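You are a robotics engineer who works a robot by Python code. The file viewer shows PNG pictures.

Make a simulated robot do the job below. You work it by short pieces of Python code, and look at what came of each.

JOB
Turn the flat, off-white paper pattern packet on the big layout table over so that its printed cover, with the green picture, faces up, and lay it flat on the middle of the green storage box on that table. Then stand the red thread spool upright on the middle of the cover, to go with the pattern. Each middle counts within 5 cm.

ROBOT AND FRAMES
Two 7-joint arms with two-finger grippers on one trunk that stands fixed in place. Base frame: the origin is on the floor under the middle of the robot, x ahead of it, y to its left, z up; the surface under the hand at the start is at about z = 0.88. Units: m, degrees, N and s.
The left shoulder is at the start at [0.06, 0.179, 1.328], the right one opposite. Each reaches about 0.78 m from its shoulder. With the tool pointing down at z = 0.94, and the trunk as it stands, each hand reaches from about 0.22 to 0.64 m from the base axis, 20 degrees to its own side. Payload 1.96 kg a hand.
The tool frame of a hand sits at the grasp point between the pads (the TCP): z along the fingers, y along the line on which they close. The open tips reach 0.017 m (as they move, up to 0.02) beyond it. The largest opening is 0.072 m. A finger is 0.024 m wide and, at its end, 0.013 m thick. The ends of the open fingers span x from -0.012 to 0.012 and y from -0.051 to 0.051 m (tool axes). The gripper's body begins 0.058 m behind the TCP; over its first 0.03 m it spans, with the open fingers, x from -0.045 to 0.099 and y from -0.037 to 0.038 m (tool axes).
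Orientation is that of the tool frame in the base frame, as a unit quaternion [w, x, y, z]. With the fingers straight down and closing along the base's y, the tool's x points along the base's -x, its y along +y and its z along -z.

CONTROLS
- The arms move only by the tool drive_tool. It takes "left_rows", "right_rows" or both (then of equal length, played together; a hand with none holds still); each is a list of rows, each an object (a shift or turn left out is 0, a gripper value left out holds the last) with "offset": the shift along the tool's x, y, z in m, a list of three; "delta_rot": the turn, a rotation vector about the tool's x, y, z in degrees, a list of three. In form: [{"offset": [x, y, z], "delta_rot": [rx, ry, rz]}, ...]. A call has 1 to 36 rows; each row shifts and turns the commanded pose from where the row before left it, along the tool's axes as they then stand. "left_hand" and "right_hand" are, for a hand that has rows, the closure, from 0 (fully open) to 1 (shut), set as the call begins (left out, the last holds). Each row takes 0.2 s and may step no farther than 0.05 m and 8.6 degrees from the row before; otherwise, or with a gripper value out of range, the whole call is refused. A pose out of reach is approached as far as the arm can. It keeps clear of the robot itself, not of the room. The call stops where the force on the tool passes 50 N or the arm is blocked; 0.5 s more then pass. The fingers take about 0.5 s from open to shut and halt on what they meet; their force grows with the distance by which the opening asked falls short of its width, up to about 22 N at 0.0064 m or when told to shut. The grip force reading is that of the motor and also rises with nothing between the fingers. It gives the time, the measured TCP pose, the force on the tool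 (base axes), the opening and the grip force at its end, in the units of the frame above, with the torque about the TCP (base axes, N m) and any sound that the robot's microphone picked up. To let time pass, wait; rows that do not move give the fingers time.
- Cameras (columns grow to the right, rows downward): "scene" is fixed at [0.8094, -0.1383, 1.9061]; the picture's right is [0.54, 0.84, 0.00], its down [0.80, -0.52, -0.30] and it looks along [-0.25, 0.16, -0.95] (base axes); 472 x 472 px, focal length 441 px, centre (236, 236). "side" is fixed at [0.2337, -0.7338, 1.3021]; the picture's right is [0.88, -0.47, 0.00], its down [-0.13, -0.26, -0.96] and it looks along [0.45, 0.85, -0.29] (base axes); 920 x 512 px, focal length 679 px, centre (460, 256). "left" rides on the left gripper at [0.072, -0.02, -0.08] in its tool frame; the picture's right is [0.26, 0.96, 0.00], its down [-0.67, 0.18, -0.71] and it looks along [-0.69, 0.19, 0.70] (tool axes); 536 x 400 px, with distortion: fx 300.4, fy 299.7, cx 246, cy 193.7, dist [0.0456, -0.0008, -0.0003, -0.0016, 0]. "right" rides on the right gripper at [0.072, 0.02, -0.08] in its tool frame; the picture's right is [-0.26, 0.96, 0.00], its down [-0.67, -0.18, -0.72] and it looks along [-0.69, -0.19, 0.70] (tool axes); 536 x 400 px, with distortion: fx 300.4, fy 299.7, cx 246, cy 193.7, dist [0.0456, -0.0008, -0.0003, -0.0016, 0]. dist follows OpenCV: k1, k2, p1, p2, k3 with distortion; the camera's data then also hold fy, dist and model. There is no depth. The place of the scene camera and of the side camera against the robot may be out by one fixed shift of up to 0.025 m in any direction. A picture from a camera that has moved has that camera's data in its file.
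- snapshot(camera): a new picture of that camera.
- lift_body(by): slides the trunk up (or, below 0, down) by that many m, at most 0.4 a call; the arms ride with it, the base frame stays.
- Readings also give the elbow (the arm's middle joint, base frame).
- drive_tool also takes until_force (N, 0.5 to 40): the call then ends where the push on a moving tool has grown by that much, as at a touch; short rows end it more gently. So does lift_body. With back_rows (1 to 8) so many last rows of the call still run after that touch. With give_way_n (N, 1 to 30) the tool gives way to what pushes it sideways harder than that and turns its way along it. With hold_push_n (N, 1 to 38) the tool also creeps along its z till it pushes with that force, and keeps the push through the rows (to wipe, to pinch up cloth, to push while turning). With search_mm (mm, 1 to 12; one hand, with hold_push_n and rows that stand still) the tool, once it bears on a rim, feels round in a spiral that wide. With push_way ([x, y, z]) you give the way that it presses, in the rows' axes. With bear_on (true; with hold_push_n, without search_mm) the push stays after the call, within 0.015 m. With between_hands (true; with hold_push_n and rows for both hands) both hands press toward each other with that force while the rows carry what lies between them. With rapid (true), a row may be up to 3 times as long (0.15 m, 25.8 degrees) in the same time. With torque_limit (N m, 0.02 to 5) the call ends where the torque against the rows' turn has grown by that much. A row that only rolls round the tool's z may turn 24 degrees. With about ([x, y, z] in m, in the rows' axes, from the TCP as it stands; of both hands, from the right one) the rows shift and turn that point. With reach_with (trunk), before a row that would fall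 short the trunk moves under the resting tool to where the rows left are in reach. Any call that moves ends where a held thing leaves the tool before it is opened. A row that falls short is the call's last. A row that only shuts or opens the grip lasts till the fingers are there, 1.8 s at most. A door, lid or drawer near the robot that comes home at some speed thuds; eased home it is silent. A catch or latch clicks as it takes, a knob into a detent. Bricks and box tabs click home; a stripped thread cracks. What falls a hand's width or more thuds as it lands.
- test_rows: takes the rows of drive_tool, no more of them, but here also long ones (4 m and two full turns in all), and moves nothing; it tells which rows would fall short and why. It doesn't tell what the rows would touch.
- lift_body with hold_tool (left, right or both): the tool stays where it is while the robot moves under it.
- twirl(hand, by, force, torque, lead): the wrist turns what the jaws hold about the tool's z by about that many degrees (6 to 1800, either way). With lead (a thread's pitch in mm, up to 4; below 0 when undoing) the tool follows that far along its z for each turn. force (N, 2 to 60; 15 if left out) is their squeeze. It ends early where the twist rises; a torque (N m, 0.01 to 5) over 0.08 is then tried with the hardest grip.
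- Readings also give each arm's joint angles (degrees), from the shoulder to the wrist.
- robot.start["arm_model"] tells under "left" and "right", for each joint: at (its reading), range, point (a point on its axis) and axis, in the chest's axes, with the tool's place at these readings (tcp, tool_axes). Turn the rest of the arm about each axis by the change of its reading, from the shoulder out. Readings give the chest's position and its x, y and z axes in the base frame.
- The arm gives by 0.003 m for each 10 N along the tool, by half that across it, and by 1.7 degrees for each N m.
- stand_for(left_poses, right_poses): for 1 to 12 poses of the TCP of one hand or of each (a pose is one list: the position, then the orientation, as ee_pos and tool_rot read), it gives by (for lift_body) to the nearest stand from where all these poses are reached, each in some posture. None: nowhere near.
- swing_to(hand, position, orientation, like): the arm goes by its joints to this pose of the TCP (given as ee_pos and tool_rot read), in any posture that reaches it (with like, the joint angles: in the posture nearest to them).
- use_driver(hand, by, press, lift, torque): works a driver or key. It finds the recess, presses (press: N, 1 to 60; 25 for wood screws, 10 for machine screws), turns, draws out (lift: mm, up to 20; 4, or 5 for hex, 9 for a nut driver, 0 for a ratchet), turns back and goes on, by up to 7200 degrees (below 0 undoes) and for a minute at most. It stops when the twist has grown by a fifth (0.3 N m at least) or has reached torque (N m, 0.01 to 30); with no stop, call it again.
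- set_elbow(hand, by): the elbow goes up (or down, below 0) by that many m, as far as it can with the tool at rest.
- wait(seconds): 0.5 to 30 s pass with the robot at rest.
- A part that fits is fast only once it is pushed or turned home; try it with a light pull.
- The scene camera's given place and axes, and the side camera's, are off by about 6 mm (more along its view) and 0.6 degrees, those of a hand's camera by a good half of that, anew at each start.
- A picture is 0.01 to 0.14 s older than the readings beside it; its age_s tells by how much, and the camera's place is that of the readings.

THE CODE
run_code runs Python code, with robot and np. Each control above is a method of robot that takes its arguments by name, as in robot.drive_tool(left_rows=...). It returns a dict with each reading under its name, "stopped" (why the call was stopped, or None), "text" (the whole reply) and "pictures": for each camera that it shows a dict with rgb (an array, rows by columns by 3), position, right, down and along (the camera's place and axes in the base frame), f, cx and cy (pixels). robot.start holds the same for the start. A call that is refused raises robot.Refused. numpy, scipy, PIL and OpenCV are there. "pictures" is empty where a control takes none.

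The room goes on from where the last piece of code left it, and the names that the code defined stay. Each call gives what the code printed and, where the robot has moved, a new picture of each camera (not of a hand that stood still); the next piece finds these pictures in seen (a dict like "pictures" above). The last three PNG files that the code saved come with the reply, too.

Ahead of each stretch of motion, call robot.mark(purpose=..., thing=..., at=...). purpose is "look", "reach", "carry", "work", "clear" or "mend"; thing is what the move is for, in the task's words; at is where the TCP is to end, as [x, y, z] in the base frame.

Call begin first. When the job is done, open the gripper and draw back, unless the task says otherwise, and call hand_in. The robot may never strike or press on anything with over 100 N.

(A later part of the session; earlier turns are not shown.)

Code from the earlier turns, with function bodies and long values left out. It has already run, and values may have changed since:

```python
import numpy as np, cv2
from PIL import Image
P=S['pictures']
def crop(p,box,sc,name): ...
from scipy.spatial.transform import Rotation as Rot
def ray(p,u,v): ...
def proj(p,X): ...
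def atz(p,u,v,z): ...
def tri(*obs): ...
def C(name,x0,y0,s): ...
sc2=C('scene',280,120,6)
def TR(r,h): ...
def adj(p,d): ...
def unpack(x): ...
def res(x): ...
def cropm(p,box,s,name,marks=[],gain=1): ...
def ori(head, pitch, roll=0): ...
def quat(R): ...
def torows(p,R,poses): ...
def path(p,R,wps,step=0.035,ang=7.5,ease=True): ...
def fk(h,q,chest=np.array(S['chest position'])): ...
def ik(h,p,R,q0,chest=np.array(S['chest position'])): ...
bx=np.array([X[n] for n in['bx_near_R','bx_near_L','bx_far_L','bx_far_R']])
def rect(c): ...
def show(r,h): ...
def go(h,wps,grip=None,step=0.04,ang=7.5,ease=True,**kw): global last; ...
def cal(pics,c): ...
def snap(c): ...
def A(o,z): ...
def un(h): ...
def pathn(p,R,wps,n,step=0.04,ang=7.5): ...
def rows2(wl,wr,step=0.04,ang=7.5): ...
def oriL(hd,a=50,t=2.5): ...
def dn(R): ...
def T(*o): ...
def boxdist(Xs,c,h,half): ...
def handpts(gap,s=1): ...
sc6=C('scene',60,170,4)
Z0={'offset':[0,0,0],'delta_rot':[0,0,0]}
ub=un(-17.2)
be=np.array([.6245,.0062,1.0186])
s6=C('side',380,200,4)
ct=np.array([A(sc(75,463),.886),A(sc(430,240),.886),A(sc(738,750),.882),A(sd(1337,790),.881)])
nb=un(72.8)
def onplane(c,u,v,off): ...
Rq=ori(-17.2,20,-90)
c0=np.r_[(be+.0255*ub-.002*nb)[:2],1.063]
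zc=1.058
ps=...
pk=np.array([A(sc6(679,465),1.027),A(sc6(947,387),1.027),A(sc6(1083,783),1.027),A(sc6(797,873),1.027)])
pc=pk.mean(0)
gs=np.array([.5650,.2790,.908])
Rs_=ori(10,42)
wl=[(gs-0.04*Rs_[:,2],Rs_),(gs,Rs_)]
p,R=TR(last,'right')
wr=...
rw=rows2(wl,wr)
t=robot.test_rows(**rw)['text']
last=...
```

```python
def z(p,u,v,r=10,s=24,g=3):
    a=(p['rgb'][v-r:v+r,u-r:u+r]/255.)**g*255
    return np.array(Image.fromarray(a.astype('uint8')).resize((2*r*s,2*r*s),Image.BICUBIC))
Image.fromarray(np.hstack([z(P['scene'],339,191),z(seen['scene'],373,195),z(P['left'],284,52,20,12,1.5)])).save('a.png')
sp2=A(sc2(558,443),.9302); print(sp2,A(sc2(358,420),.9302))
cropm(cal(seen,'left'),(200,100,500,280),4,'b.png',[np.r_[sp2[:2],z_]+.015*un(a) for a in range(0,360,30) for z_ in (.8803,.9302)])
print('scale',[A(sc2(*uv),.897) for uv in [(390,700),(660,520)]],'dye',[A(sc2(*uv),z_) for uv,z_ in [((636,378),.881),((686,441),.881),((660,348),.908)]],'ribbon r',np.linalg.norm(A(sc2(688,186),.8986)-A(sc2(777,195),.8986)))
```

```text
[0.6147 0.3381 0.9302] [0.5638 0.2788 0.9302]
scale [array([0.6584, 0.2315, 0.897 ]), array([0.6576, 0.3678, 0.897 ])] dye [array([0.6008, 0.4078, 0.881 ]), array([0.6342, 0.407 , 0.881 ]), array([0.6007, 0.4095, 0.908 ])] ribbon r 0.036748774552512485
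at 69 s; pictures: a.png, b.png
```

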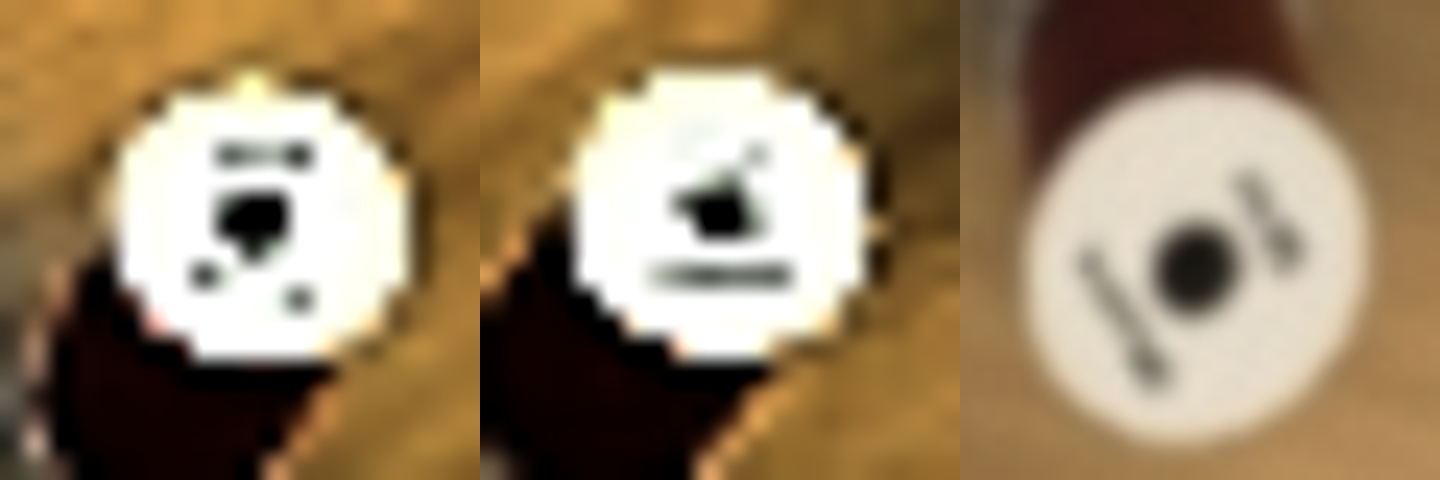

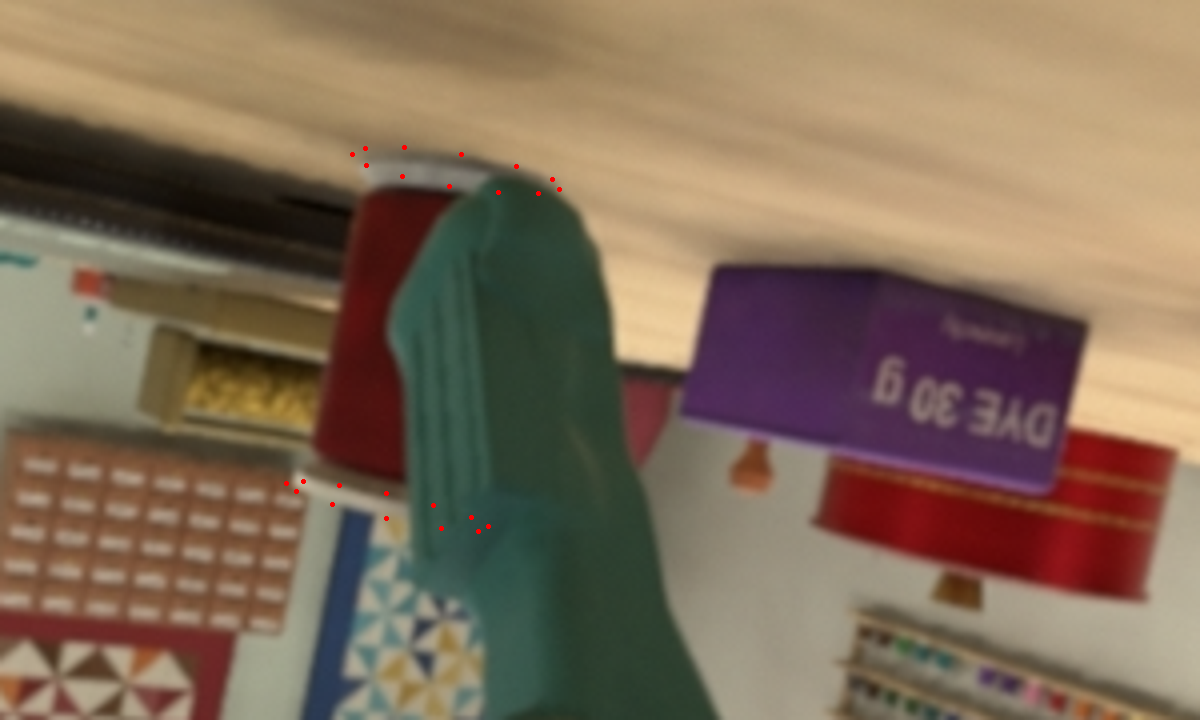

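```python
gs=np.array([.6155,.3392,.908]); Rs_=ori(12,42)
robot.mark(purpose='mend',thing='red thread spool',at=[float(a) for a in gs])
go('left',[([.563,.305,.922],ori(11,42)),([.573,.329,.925],Rs_),(gs,Rs_)],grip=0.2,step=0.015)
cl=cal({'left':snap('left')},'left')
cropm(cl,(100,60,400,300),4,'b.png',[np.r_[gs[:2],z_]+.015*un(a) for a in range(0,360,30) for z_ in (.8803,.9302)])
crop(snap('scene'),(280,120,440,260),6,'a.png')
```

```text
t 70.7 stop None pos [0.6156 0.3384 0.909 ] z [ 0.724  0.152 -0.673] y [-0.202  0.979  0.004] F [-0.8, 0.0, -0.6] T [-0.01, 0.02, 0.0] gap 0.0579 0.0 q [-7.0, 72.2, -31.7, 86.5, -30.6, -28.6, 55.0] chest [0.0029, 0.0, 1.2176]
at 71 s; pictures: scene, left, side, b.png, a.png
```

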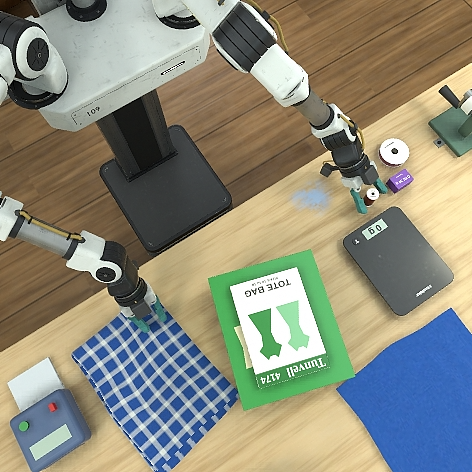

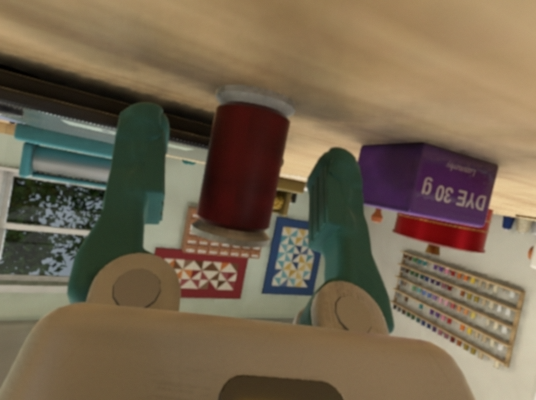

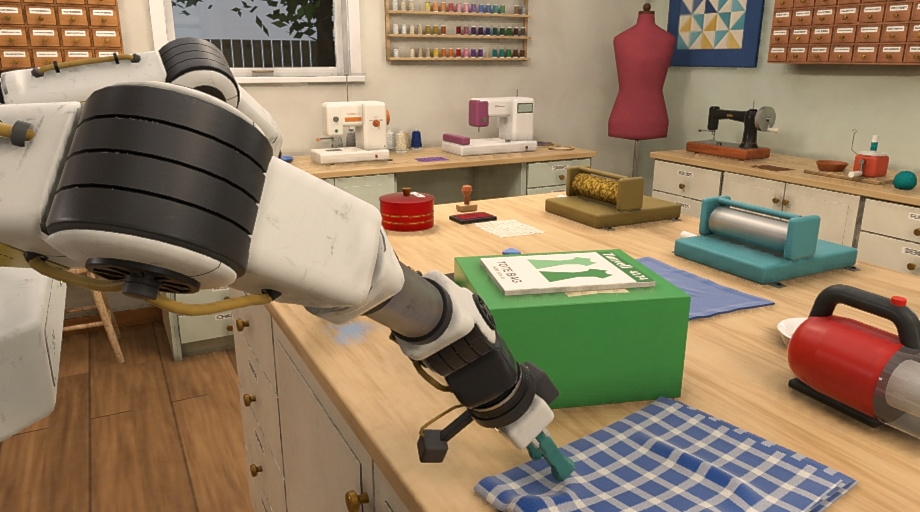

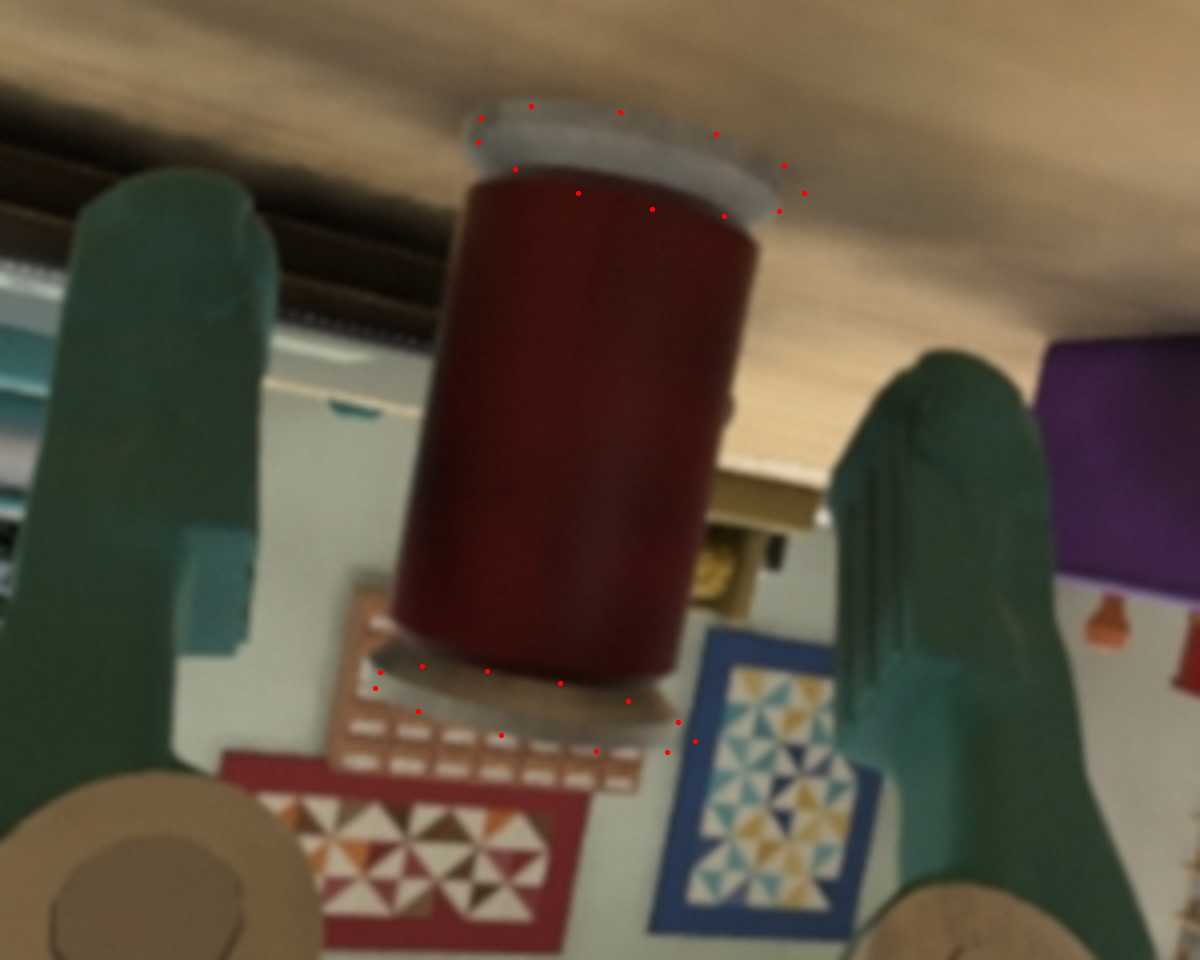

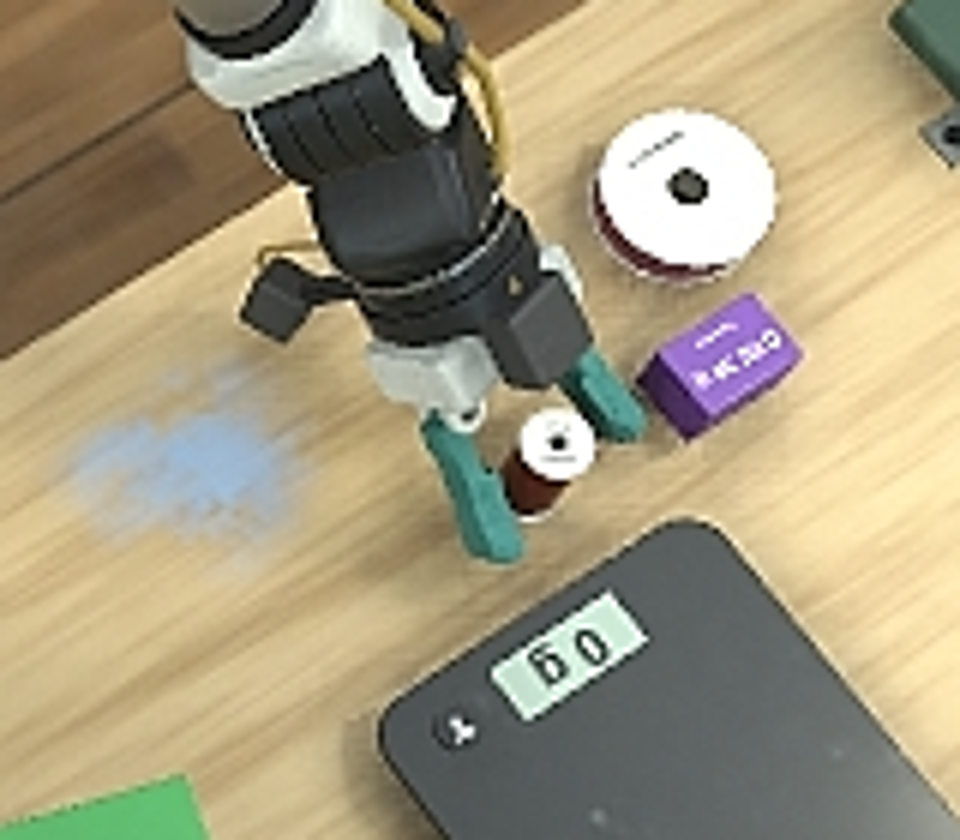

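```python
robot.mark(purpose='reach',thing='red thread spool',at=[float(a) for a in gs])
last=robot.drive_tool(left_rows=[Z0],left_hand=0.70); show(last,'left')
pg,Rg=TR(last,'left')
p,R=TR(last,'right'); zc=.9055
robot.mark(purpose='mend',thing='checked cloth',at=[.606,-.22,zc])
ps=[(np.r_[p[:2],z_],R) for z_ in (p[2]-.004,p[2]-.008,zc,zc,zc)]
ps+=path(ps[-1][0],R,[([.606,-.22,zc],ori(-11,55))],0.006)
last=robot.drive_tool(right_rows=torows(p,R,ps),hold_push_n=6,push_way=dn(R)); show(last,'right')
crop(snap('scene'),(60,170,380,472),4,'a.png')
```

```text
t 71.6 stop None pos [0.6154 0.3383 0.909 ] z [ 0.73   0.15  -0.667] y [-0.202  0.979 -0.001] F [0.5, -0.1, -0.5] T [-0.01, 0.0, -0.03] gap 0.0257 11.6 q [-6.9, 72.2, -31.7, 86.7, -30.2, -29.1, 54.9] chest [0.003, 0.0001, 1.2176]
t 74.6 stop None pos [ 0.6066 -0.2203  0.905 ] z [ 0.564 -0.112 -0.818] y [ 0.191  0.982 -0.002] F [-1.1, -0.8, 5.7] T [0.0, 0.02, -0.01] gap 0.027 0.2 q [45.2, 86.0, 58.6, 88.8, 53.8, -43.4, -101.0] chest [0.0026, 0.0004, 1.2166]
at 75 s; pictures: scene, right, left, side, a.png
```

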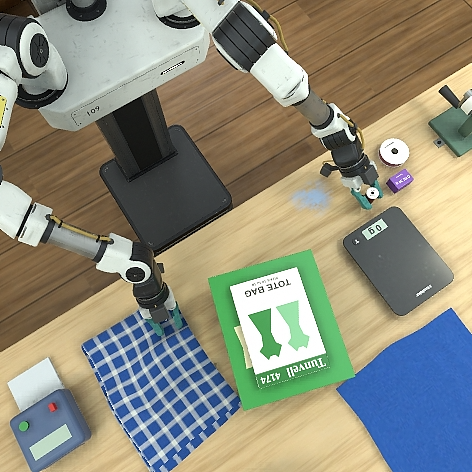

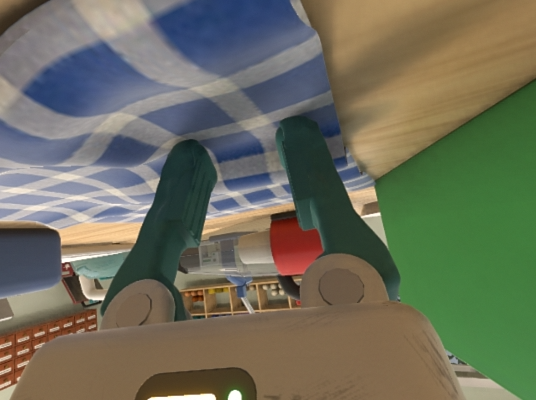

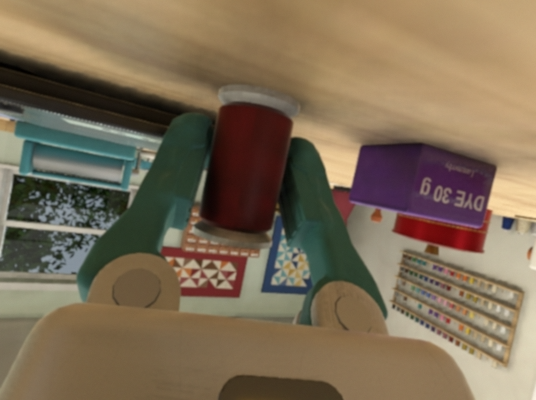

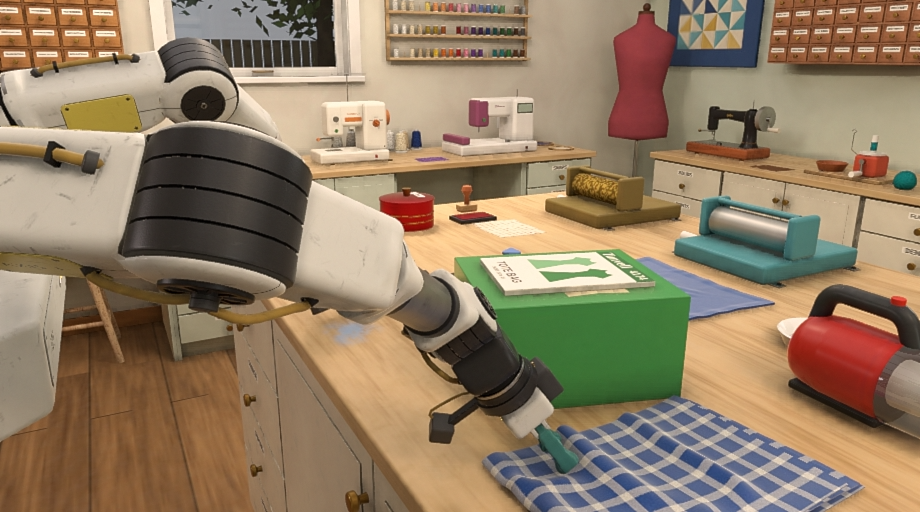

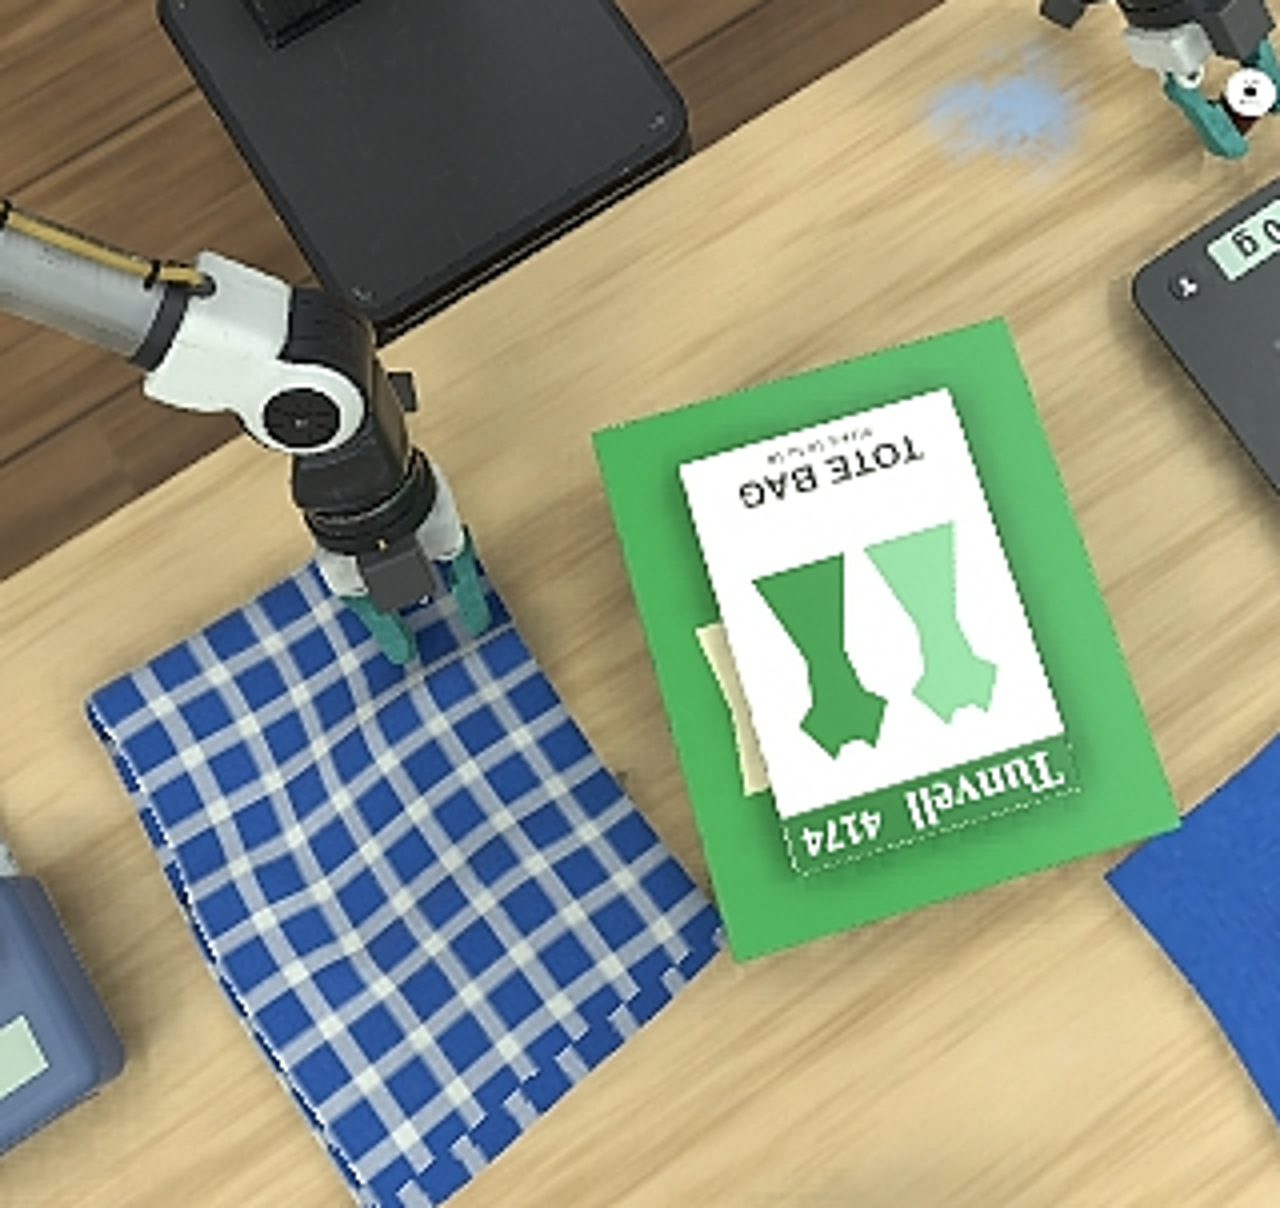

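```python
def Ry(h): return Rot.from_euler('z',h-11.65,degrees=True).as_matrix()@Rg
ts=np.array([pc[0]-.002,pc[1]+.0005,1.0272+pg[2]-.8803])
p,R=TR(last,'right')
wl=[(pg+[0,-.002,.05],Ry(11.65)),([.64,.27,1.06],Ry(6)),([.70,.11,1.105],Ry(-6)),(ts+[-.008,.018,.038],Ry(-16)),(ts+[0,0,.009],Ry(-17))]
wr=[(p+[-.004,-.002,.05],R),([.46,-.27,1.04],ori(-8,55))]
print(min(boxdist(a+np.vstack([handpts(.027,-1)@B.T,[[0,0,-.029]]]),[.748,-.0321,.9534],-17.2,[.1294,.11,.0738]) for a,B in pathn(pg,Rg,wl,60)))
rw=rows2(wl,wr,step=.035); t=robot.test_rows(**rw)['text']; print(len(rw['left_rows']),t)
if t.startswith('every'):
    robot.mark(purpose='carry',thing='red thread spool',at=[float(a) for a in ts])
    last=robot.drive_tool(**rw); show(last,'left'); show(last,'right')
    crop(snap('side'),(420,150,720,350),4,'b.png')
    crop(snap('scene'),(60,170,380,472),4,'a.png')
```

```text
0.008699999999999777
16 every row is in reach
t 79.1 stop None pos [ 0.7487 -0.0302  1.0637] z [ 0.71  -0.214 -0.671] y [ 0.288  0.958 -0.   ] F [-0.8, 1.1, 0.6] T [-0.02, 0.04, -0.03] gap 0.0257 11.1 q [-29.3, 78.8, -42.7, 34.4, -120.2, -29.1, 158.4] chest [0.0035, -0.0015, 1.216]
t 79.1 stop None pos [ 0.4601 -0.2711  1.0372] z [ 0.565 -0.074 -0.822] y [0.143 0.99  0.009] F [-0.8, 0.9, -0.3] T [0.02, 0.02, -0.02] gap 0.027 0.0 q [83.0, 60.2, 74.7, 132.3, 64.6, -42.4, -104.4] chest [0.0035, -0.0015, 1.216]
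at 79 s; pictures: scene, right, left, side, b.png, a.png
```

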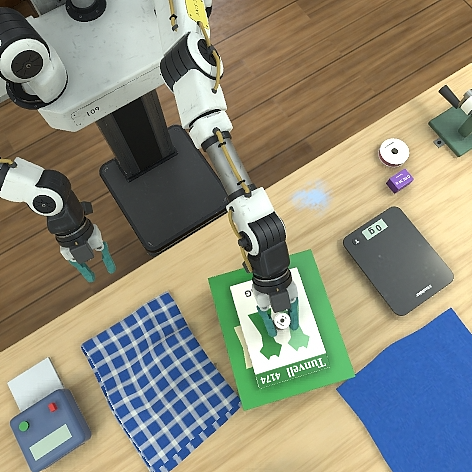

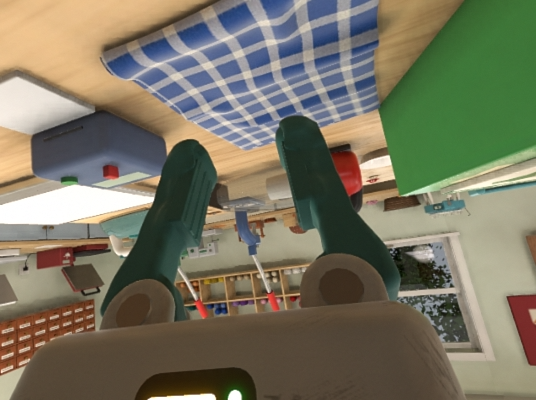

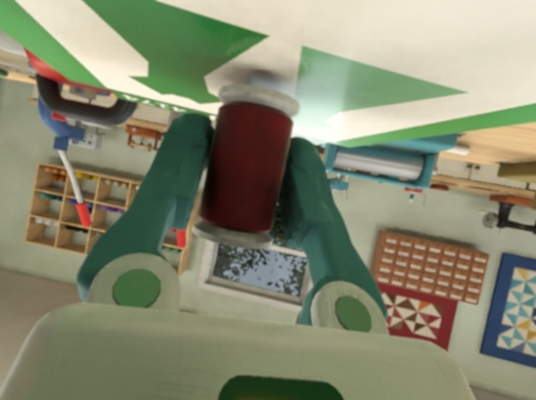

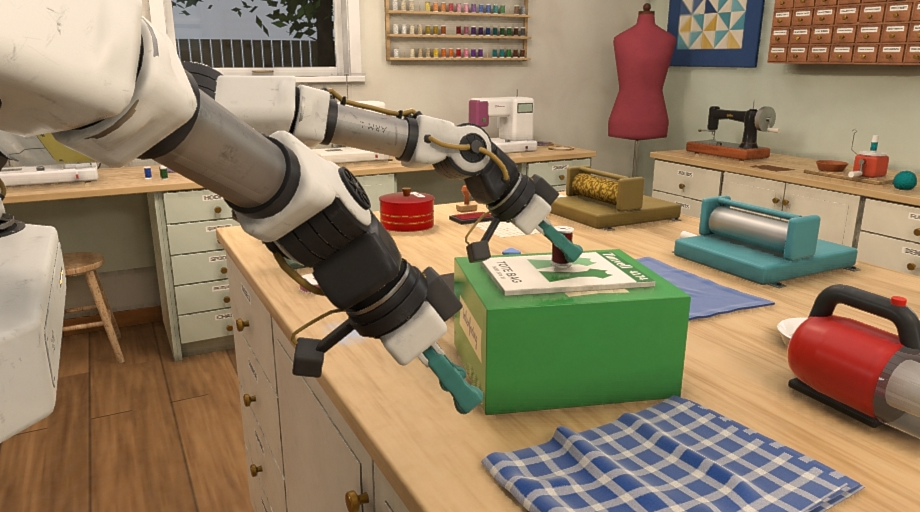

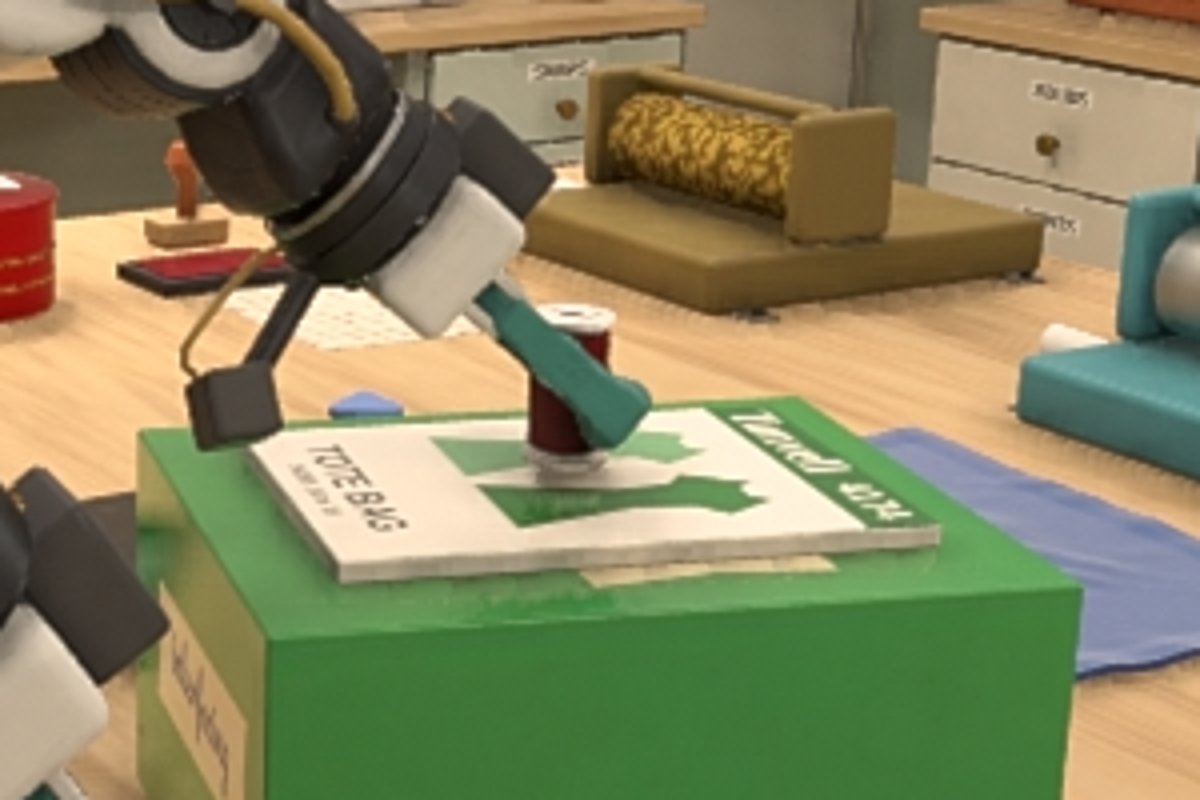

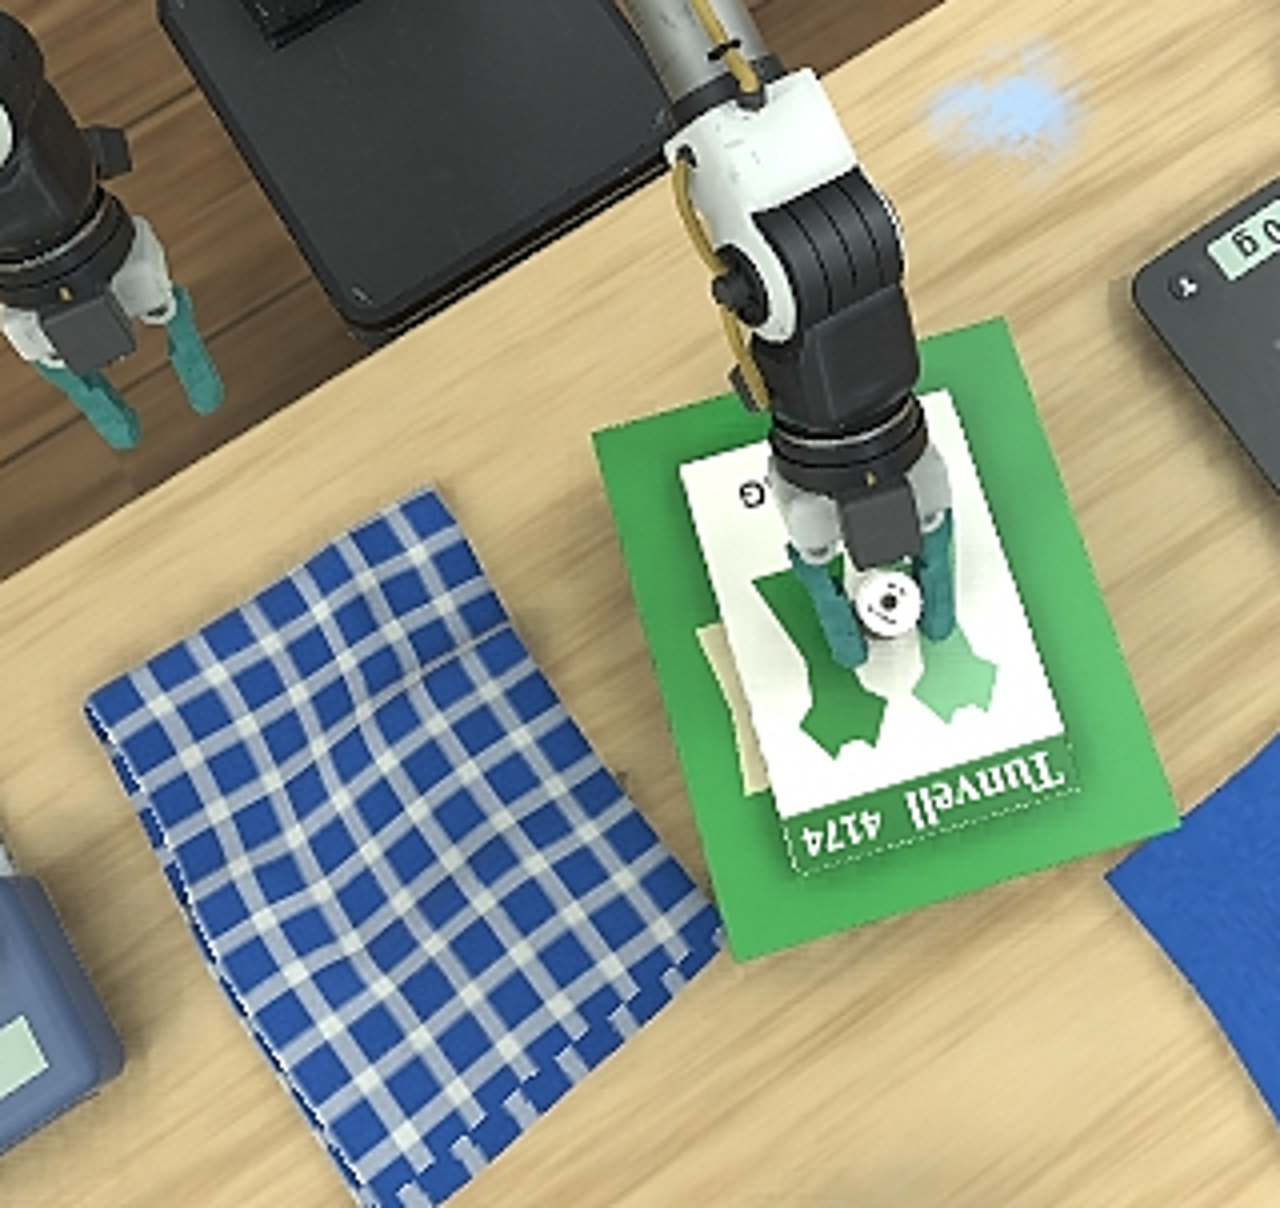

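```python
p,R=TR(last,'left')
last=robot.drive_tool(left_rows=torows(p,R,[(p+[-.1*z_,-.1*z_,-z_],R) for z_ in (.002,.004,.0055,.0065,.0075,.0085,.0095)]),until_force=2.5); show(last,'left')
p,R=TR(last,'left')
if p[2]<1.0585:
    W=[(p-0.07*R[:,2],R),([.55,.10,1.16],ori(-8,45))]
    rows=torows(p,R,path(p,R,W,0.03)); t=robot.test_rows(left_rows=rows)['text']; print(t)
    if t.startswith('every'):
        robot.mark(purpose='clear',thing='red thread spool',at=[.55,.10,1.16])
        last=robot.drive_tool(left_rows=[Z0],left_hand=0.0); show(last,'left')
        last=robot.drive_tool(left_rows=rows,right_rows=[Z0]*len(rows),right_hand=0.0); show(last,'left'); show(last,'right')
crop(snap('side'),(420,150,720,350),4,'b.png')
crop(snap('scene'),(60,170,380,472),4,'a.png')
```

```text
t 80.9 stop stopped in row 6 (left hand): the force on the tool changed by as much as was asked; the commanded pose now lies on the row's line, as far along as the tool got pos [ 0.7461 -0.0306  1.0573] z [ 0.711 -0.211 -0.671] y [0.286 0.958 0.001] F [0.6, 0.2, 1.2] T [0.01, 0.0, -0.02] gap 0.0257 11.4 q [-29.7, 78.6, -42.1, 36.0, -119.5, -28.1, 157.0] chest [0.0034, -0.0014, 1.216]
every row is in reach
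t 82.1 stop None pos [ 0.7464 -0.0303  1.0571] z [ 0.709 -0.211 -0.673] y [0.287 0.958 0.001] F [0.3, 0.3, 0.0] T [0.0, -0.02, 0.02] gap 0.0719 0.0 q [-29.6, 78.9, -42.5, 35.4, -119.7, -28.5, 157.6] chest [0.0035, -0.0015, 1.216]
t 85.4 stop None pos [0.5511 0.1019 1.1591] z [ 0.704 -0.102 -0.703] y [ 0.143  0.99  -0.001] F [0.4, 0.1, -0.3] T [0.0, 0.03, -0.02] gap 0.0719 0.0 q [-42.0, 17.6, -36.4, 116.0, -113.8, -9.2, 120.5] chest [0.0026, -0.0014, 1.2168]
t 85.4 stop None pos [ 0.4597 -0.2704  1.0368] z [ 0.563 -0.075 -0.823] y [0.145 0.989 0.01 ] F [-1.0, 0.6, -0.7] T [-0.02, -0.03, -0.02] gap 0.0718 0.1 q [82.9, 60.2, 74.6, 132.2, 65.0, -42.3, -104.6] chest [0.0026, -0.0014, 1.2168]
at 85 s; pictures: scene, right, left, side, b.png, a.png
```

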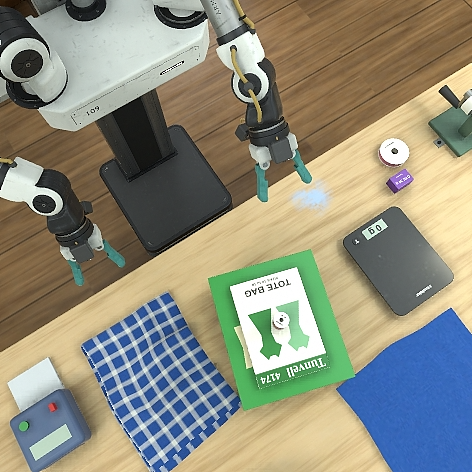

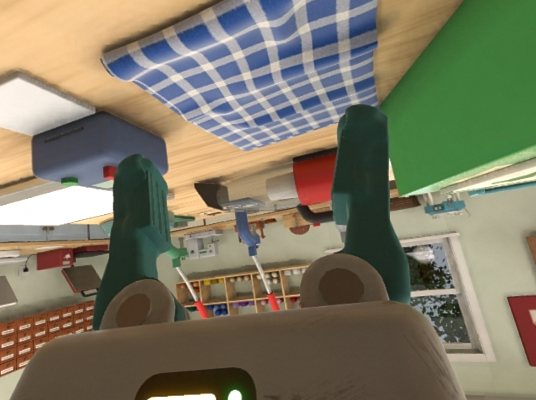

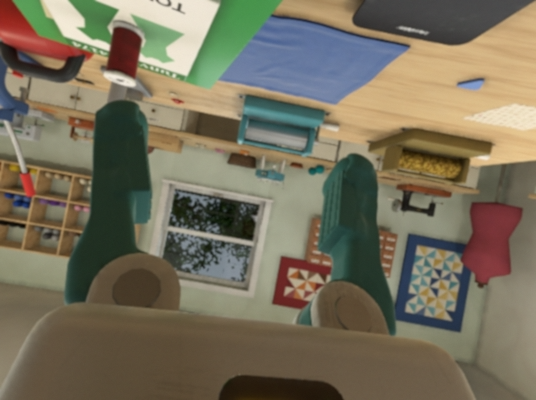

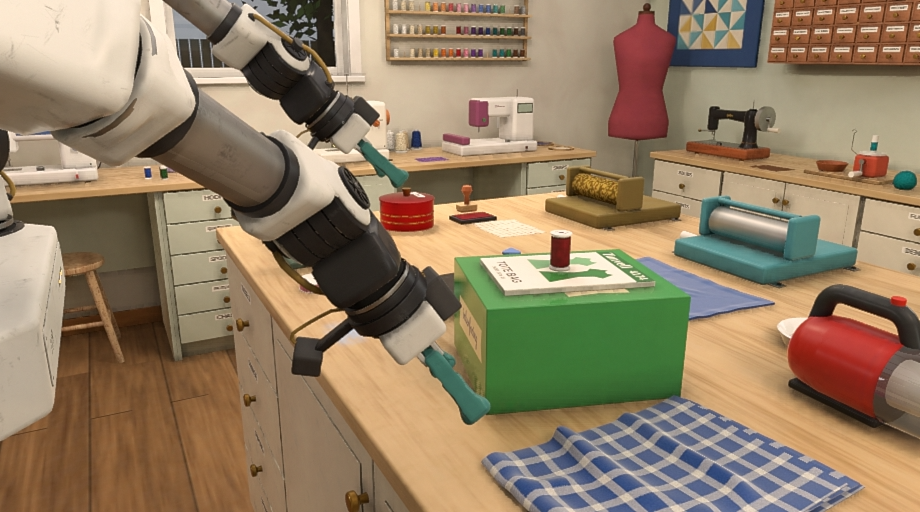

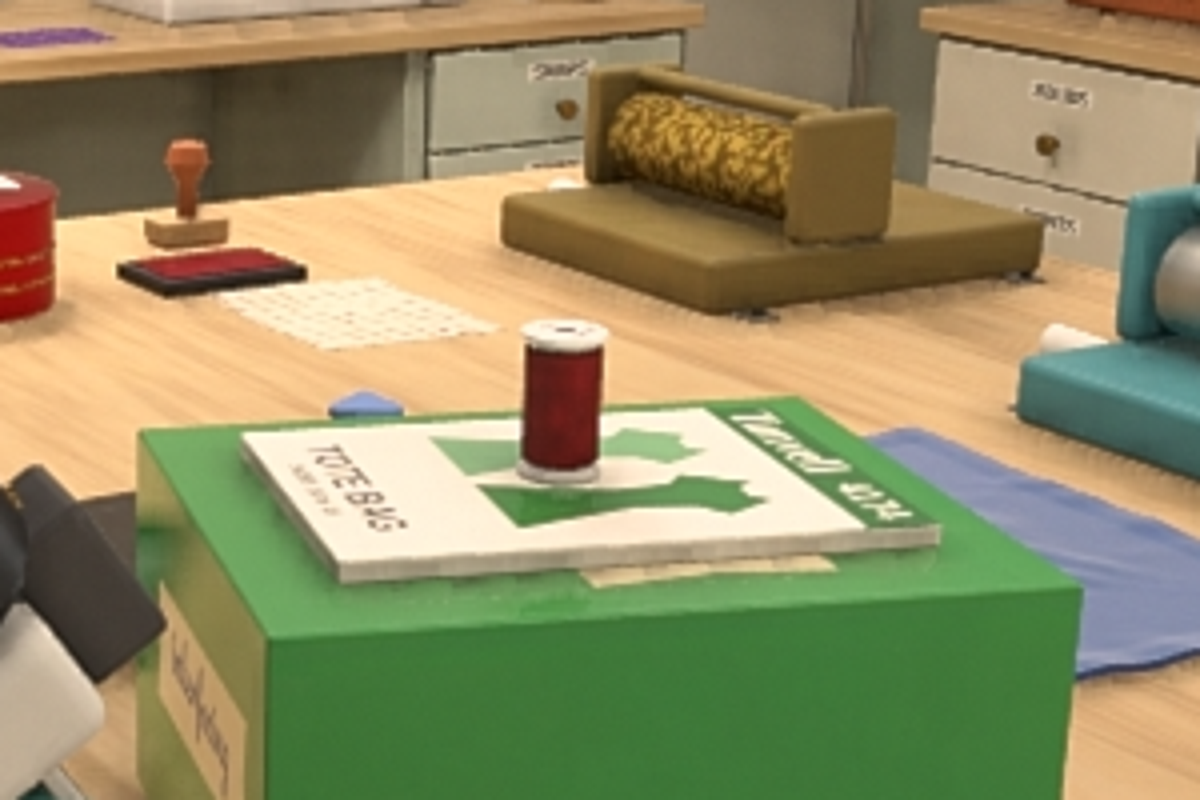

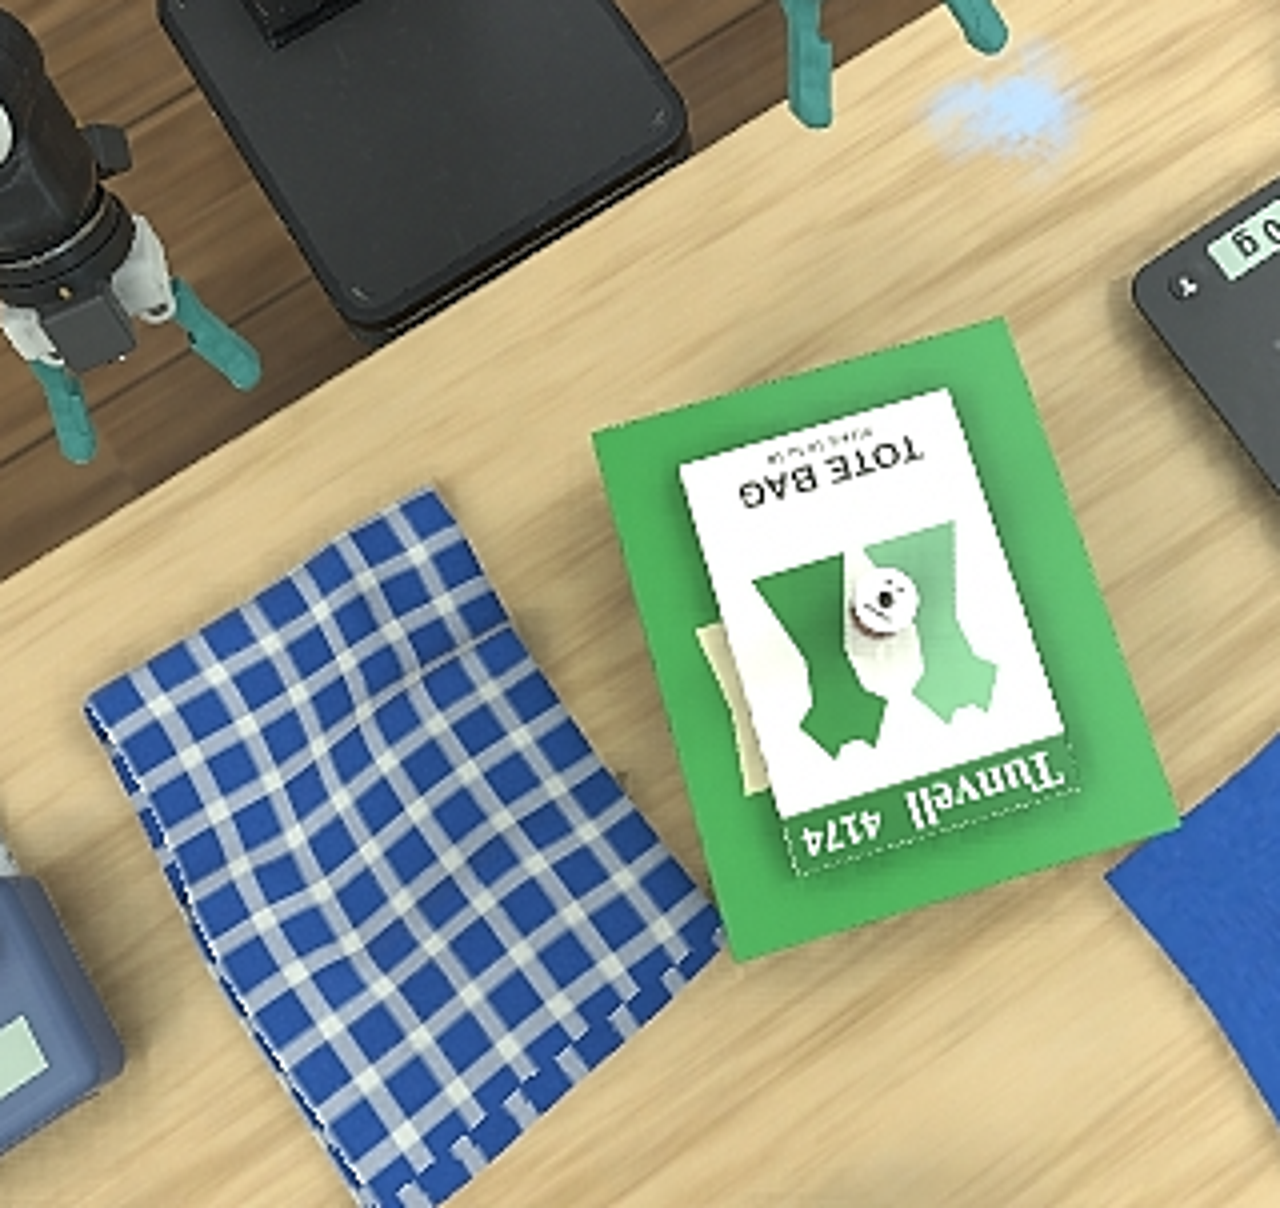

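```python
s8=C('side',420,150,4)
top=T(sc6(886,599),s8(566,330))[0]
print('spool top',top,'off cover middle',np.linalg.norm(top[:2]-pc[:2]),'packet off box middle',np.linalg.norm(pc[:2]-bx.mean(0)[:2]))
cn=np.array([A(sc6(85,700),.886),A(sc6(434,486),.886),A(('side',676,397),.882),A(('side',864,487),.881)])
print('cloth corners off',np.linalg.norm(cn-ct,axis=1),'middle',(cn-ct).mean(0))
Image.fromarray(np.hstack([P['scene']['rgb'],seen['scene']['rgb']]).astype('uint8')).save('a.png')
```

```text
spool top [ 0.7449 -0.0303  1.0785] off cover middle 0.0038965874550540105 packet off box middle 0.00119416539391513
cloth corners off [0.0057 0.0043 0.0312 0.0113] middle [-0.0061  0.0066  0.    ]
at 85 s; pictures: a.png
```

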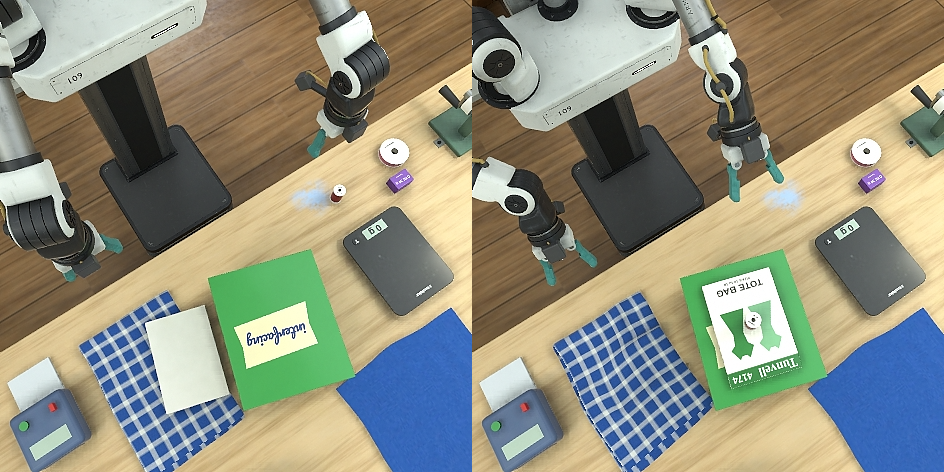

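Request:
hand_in()

```text
Handed in.
```

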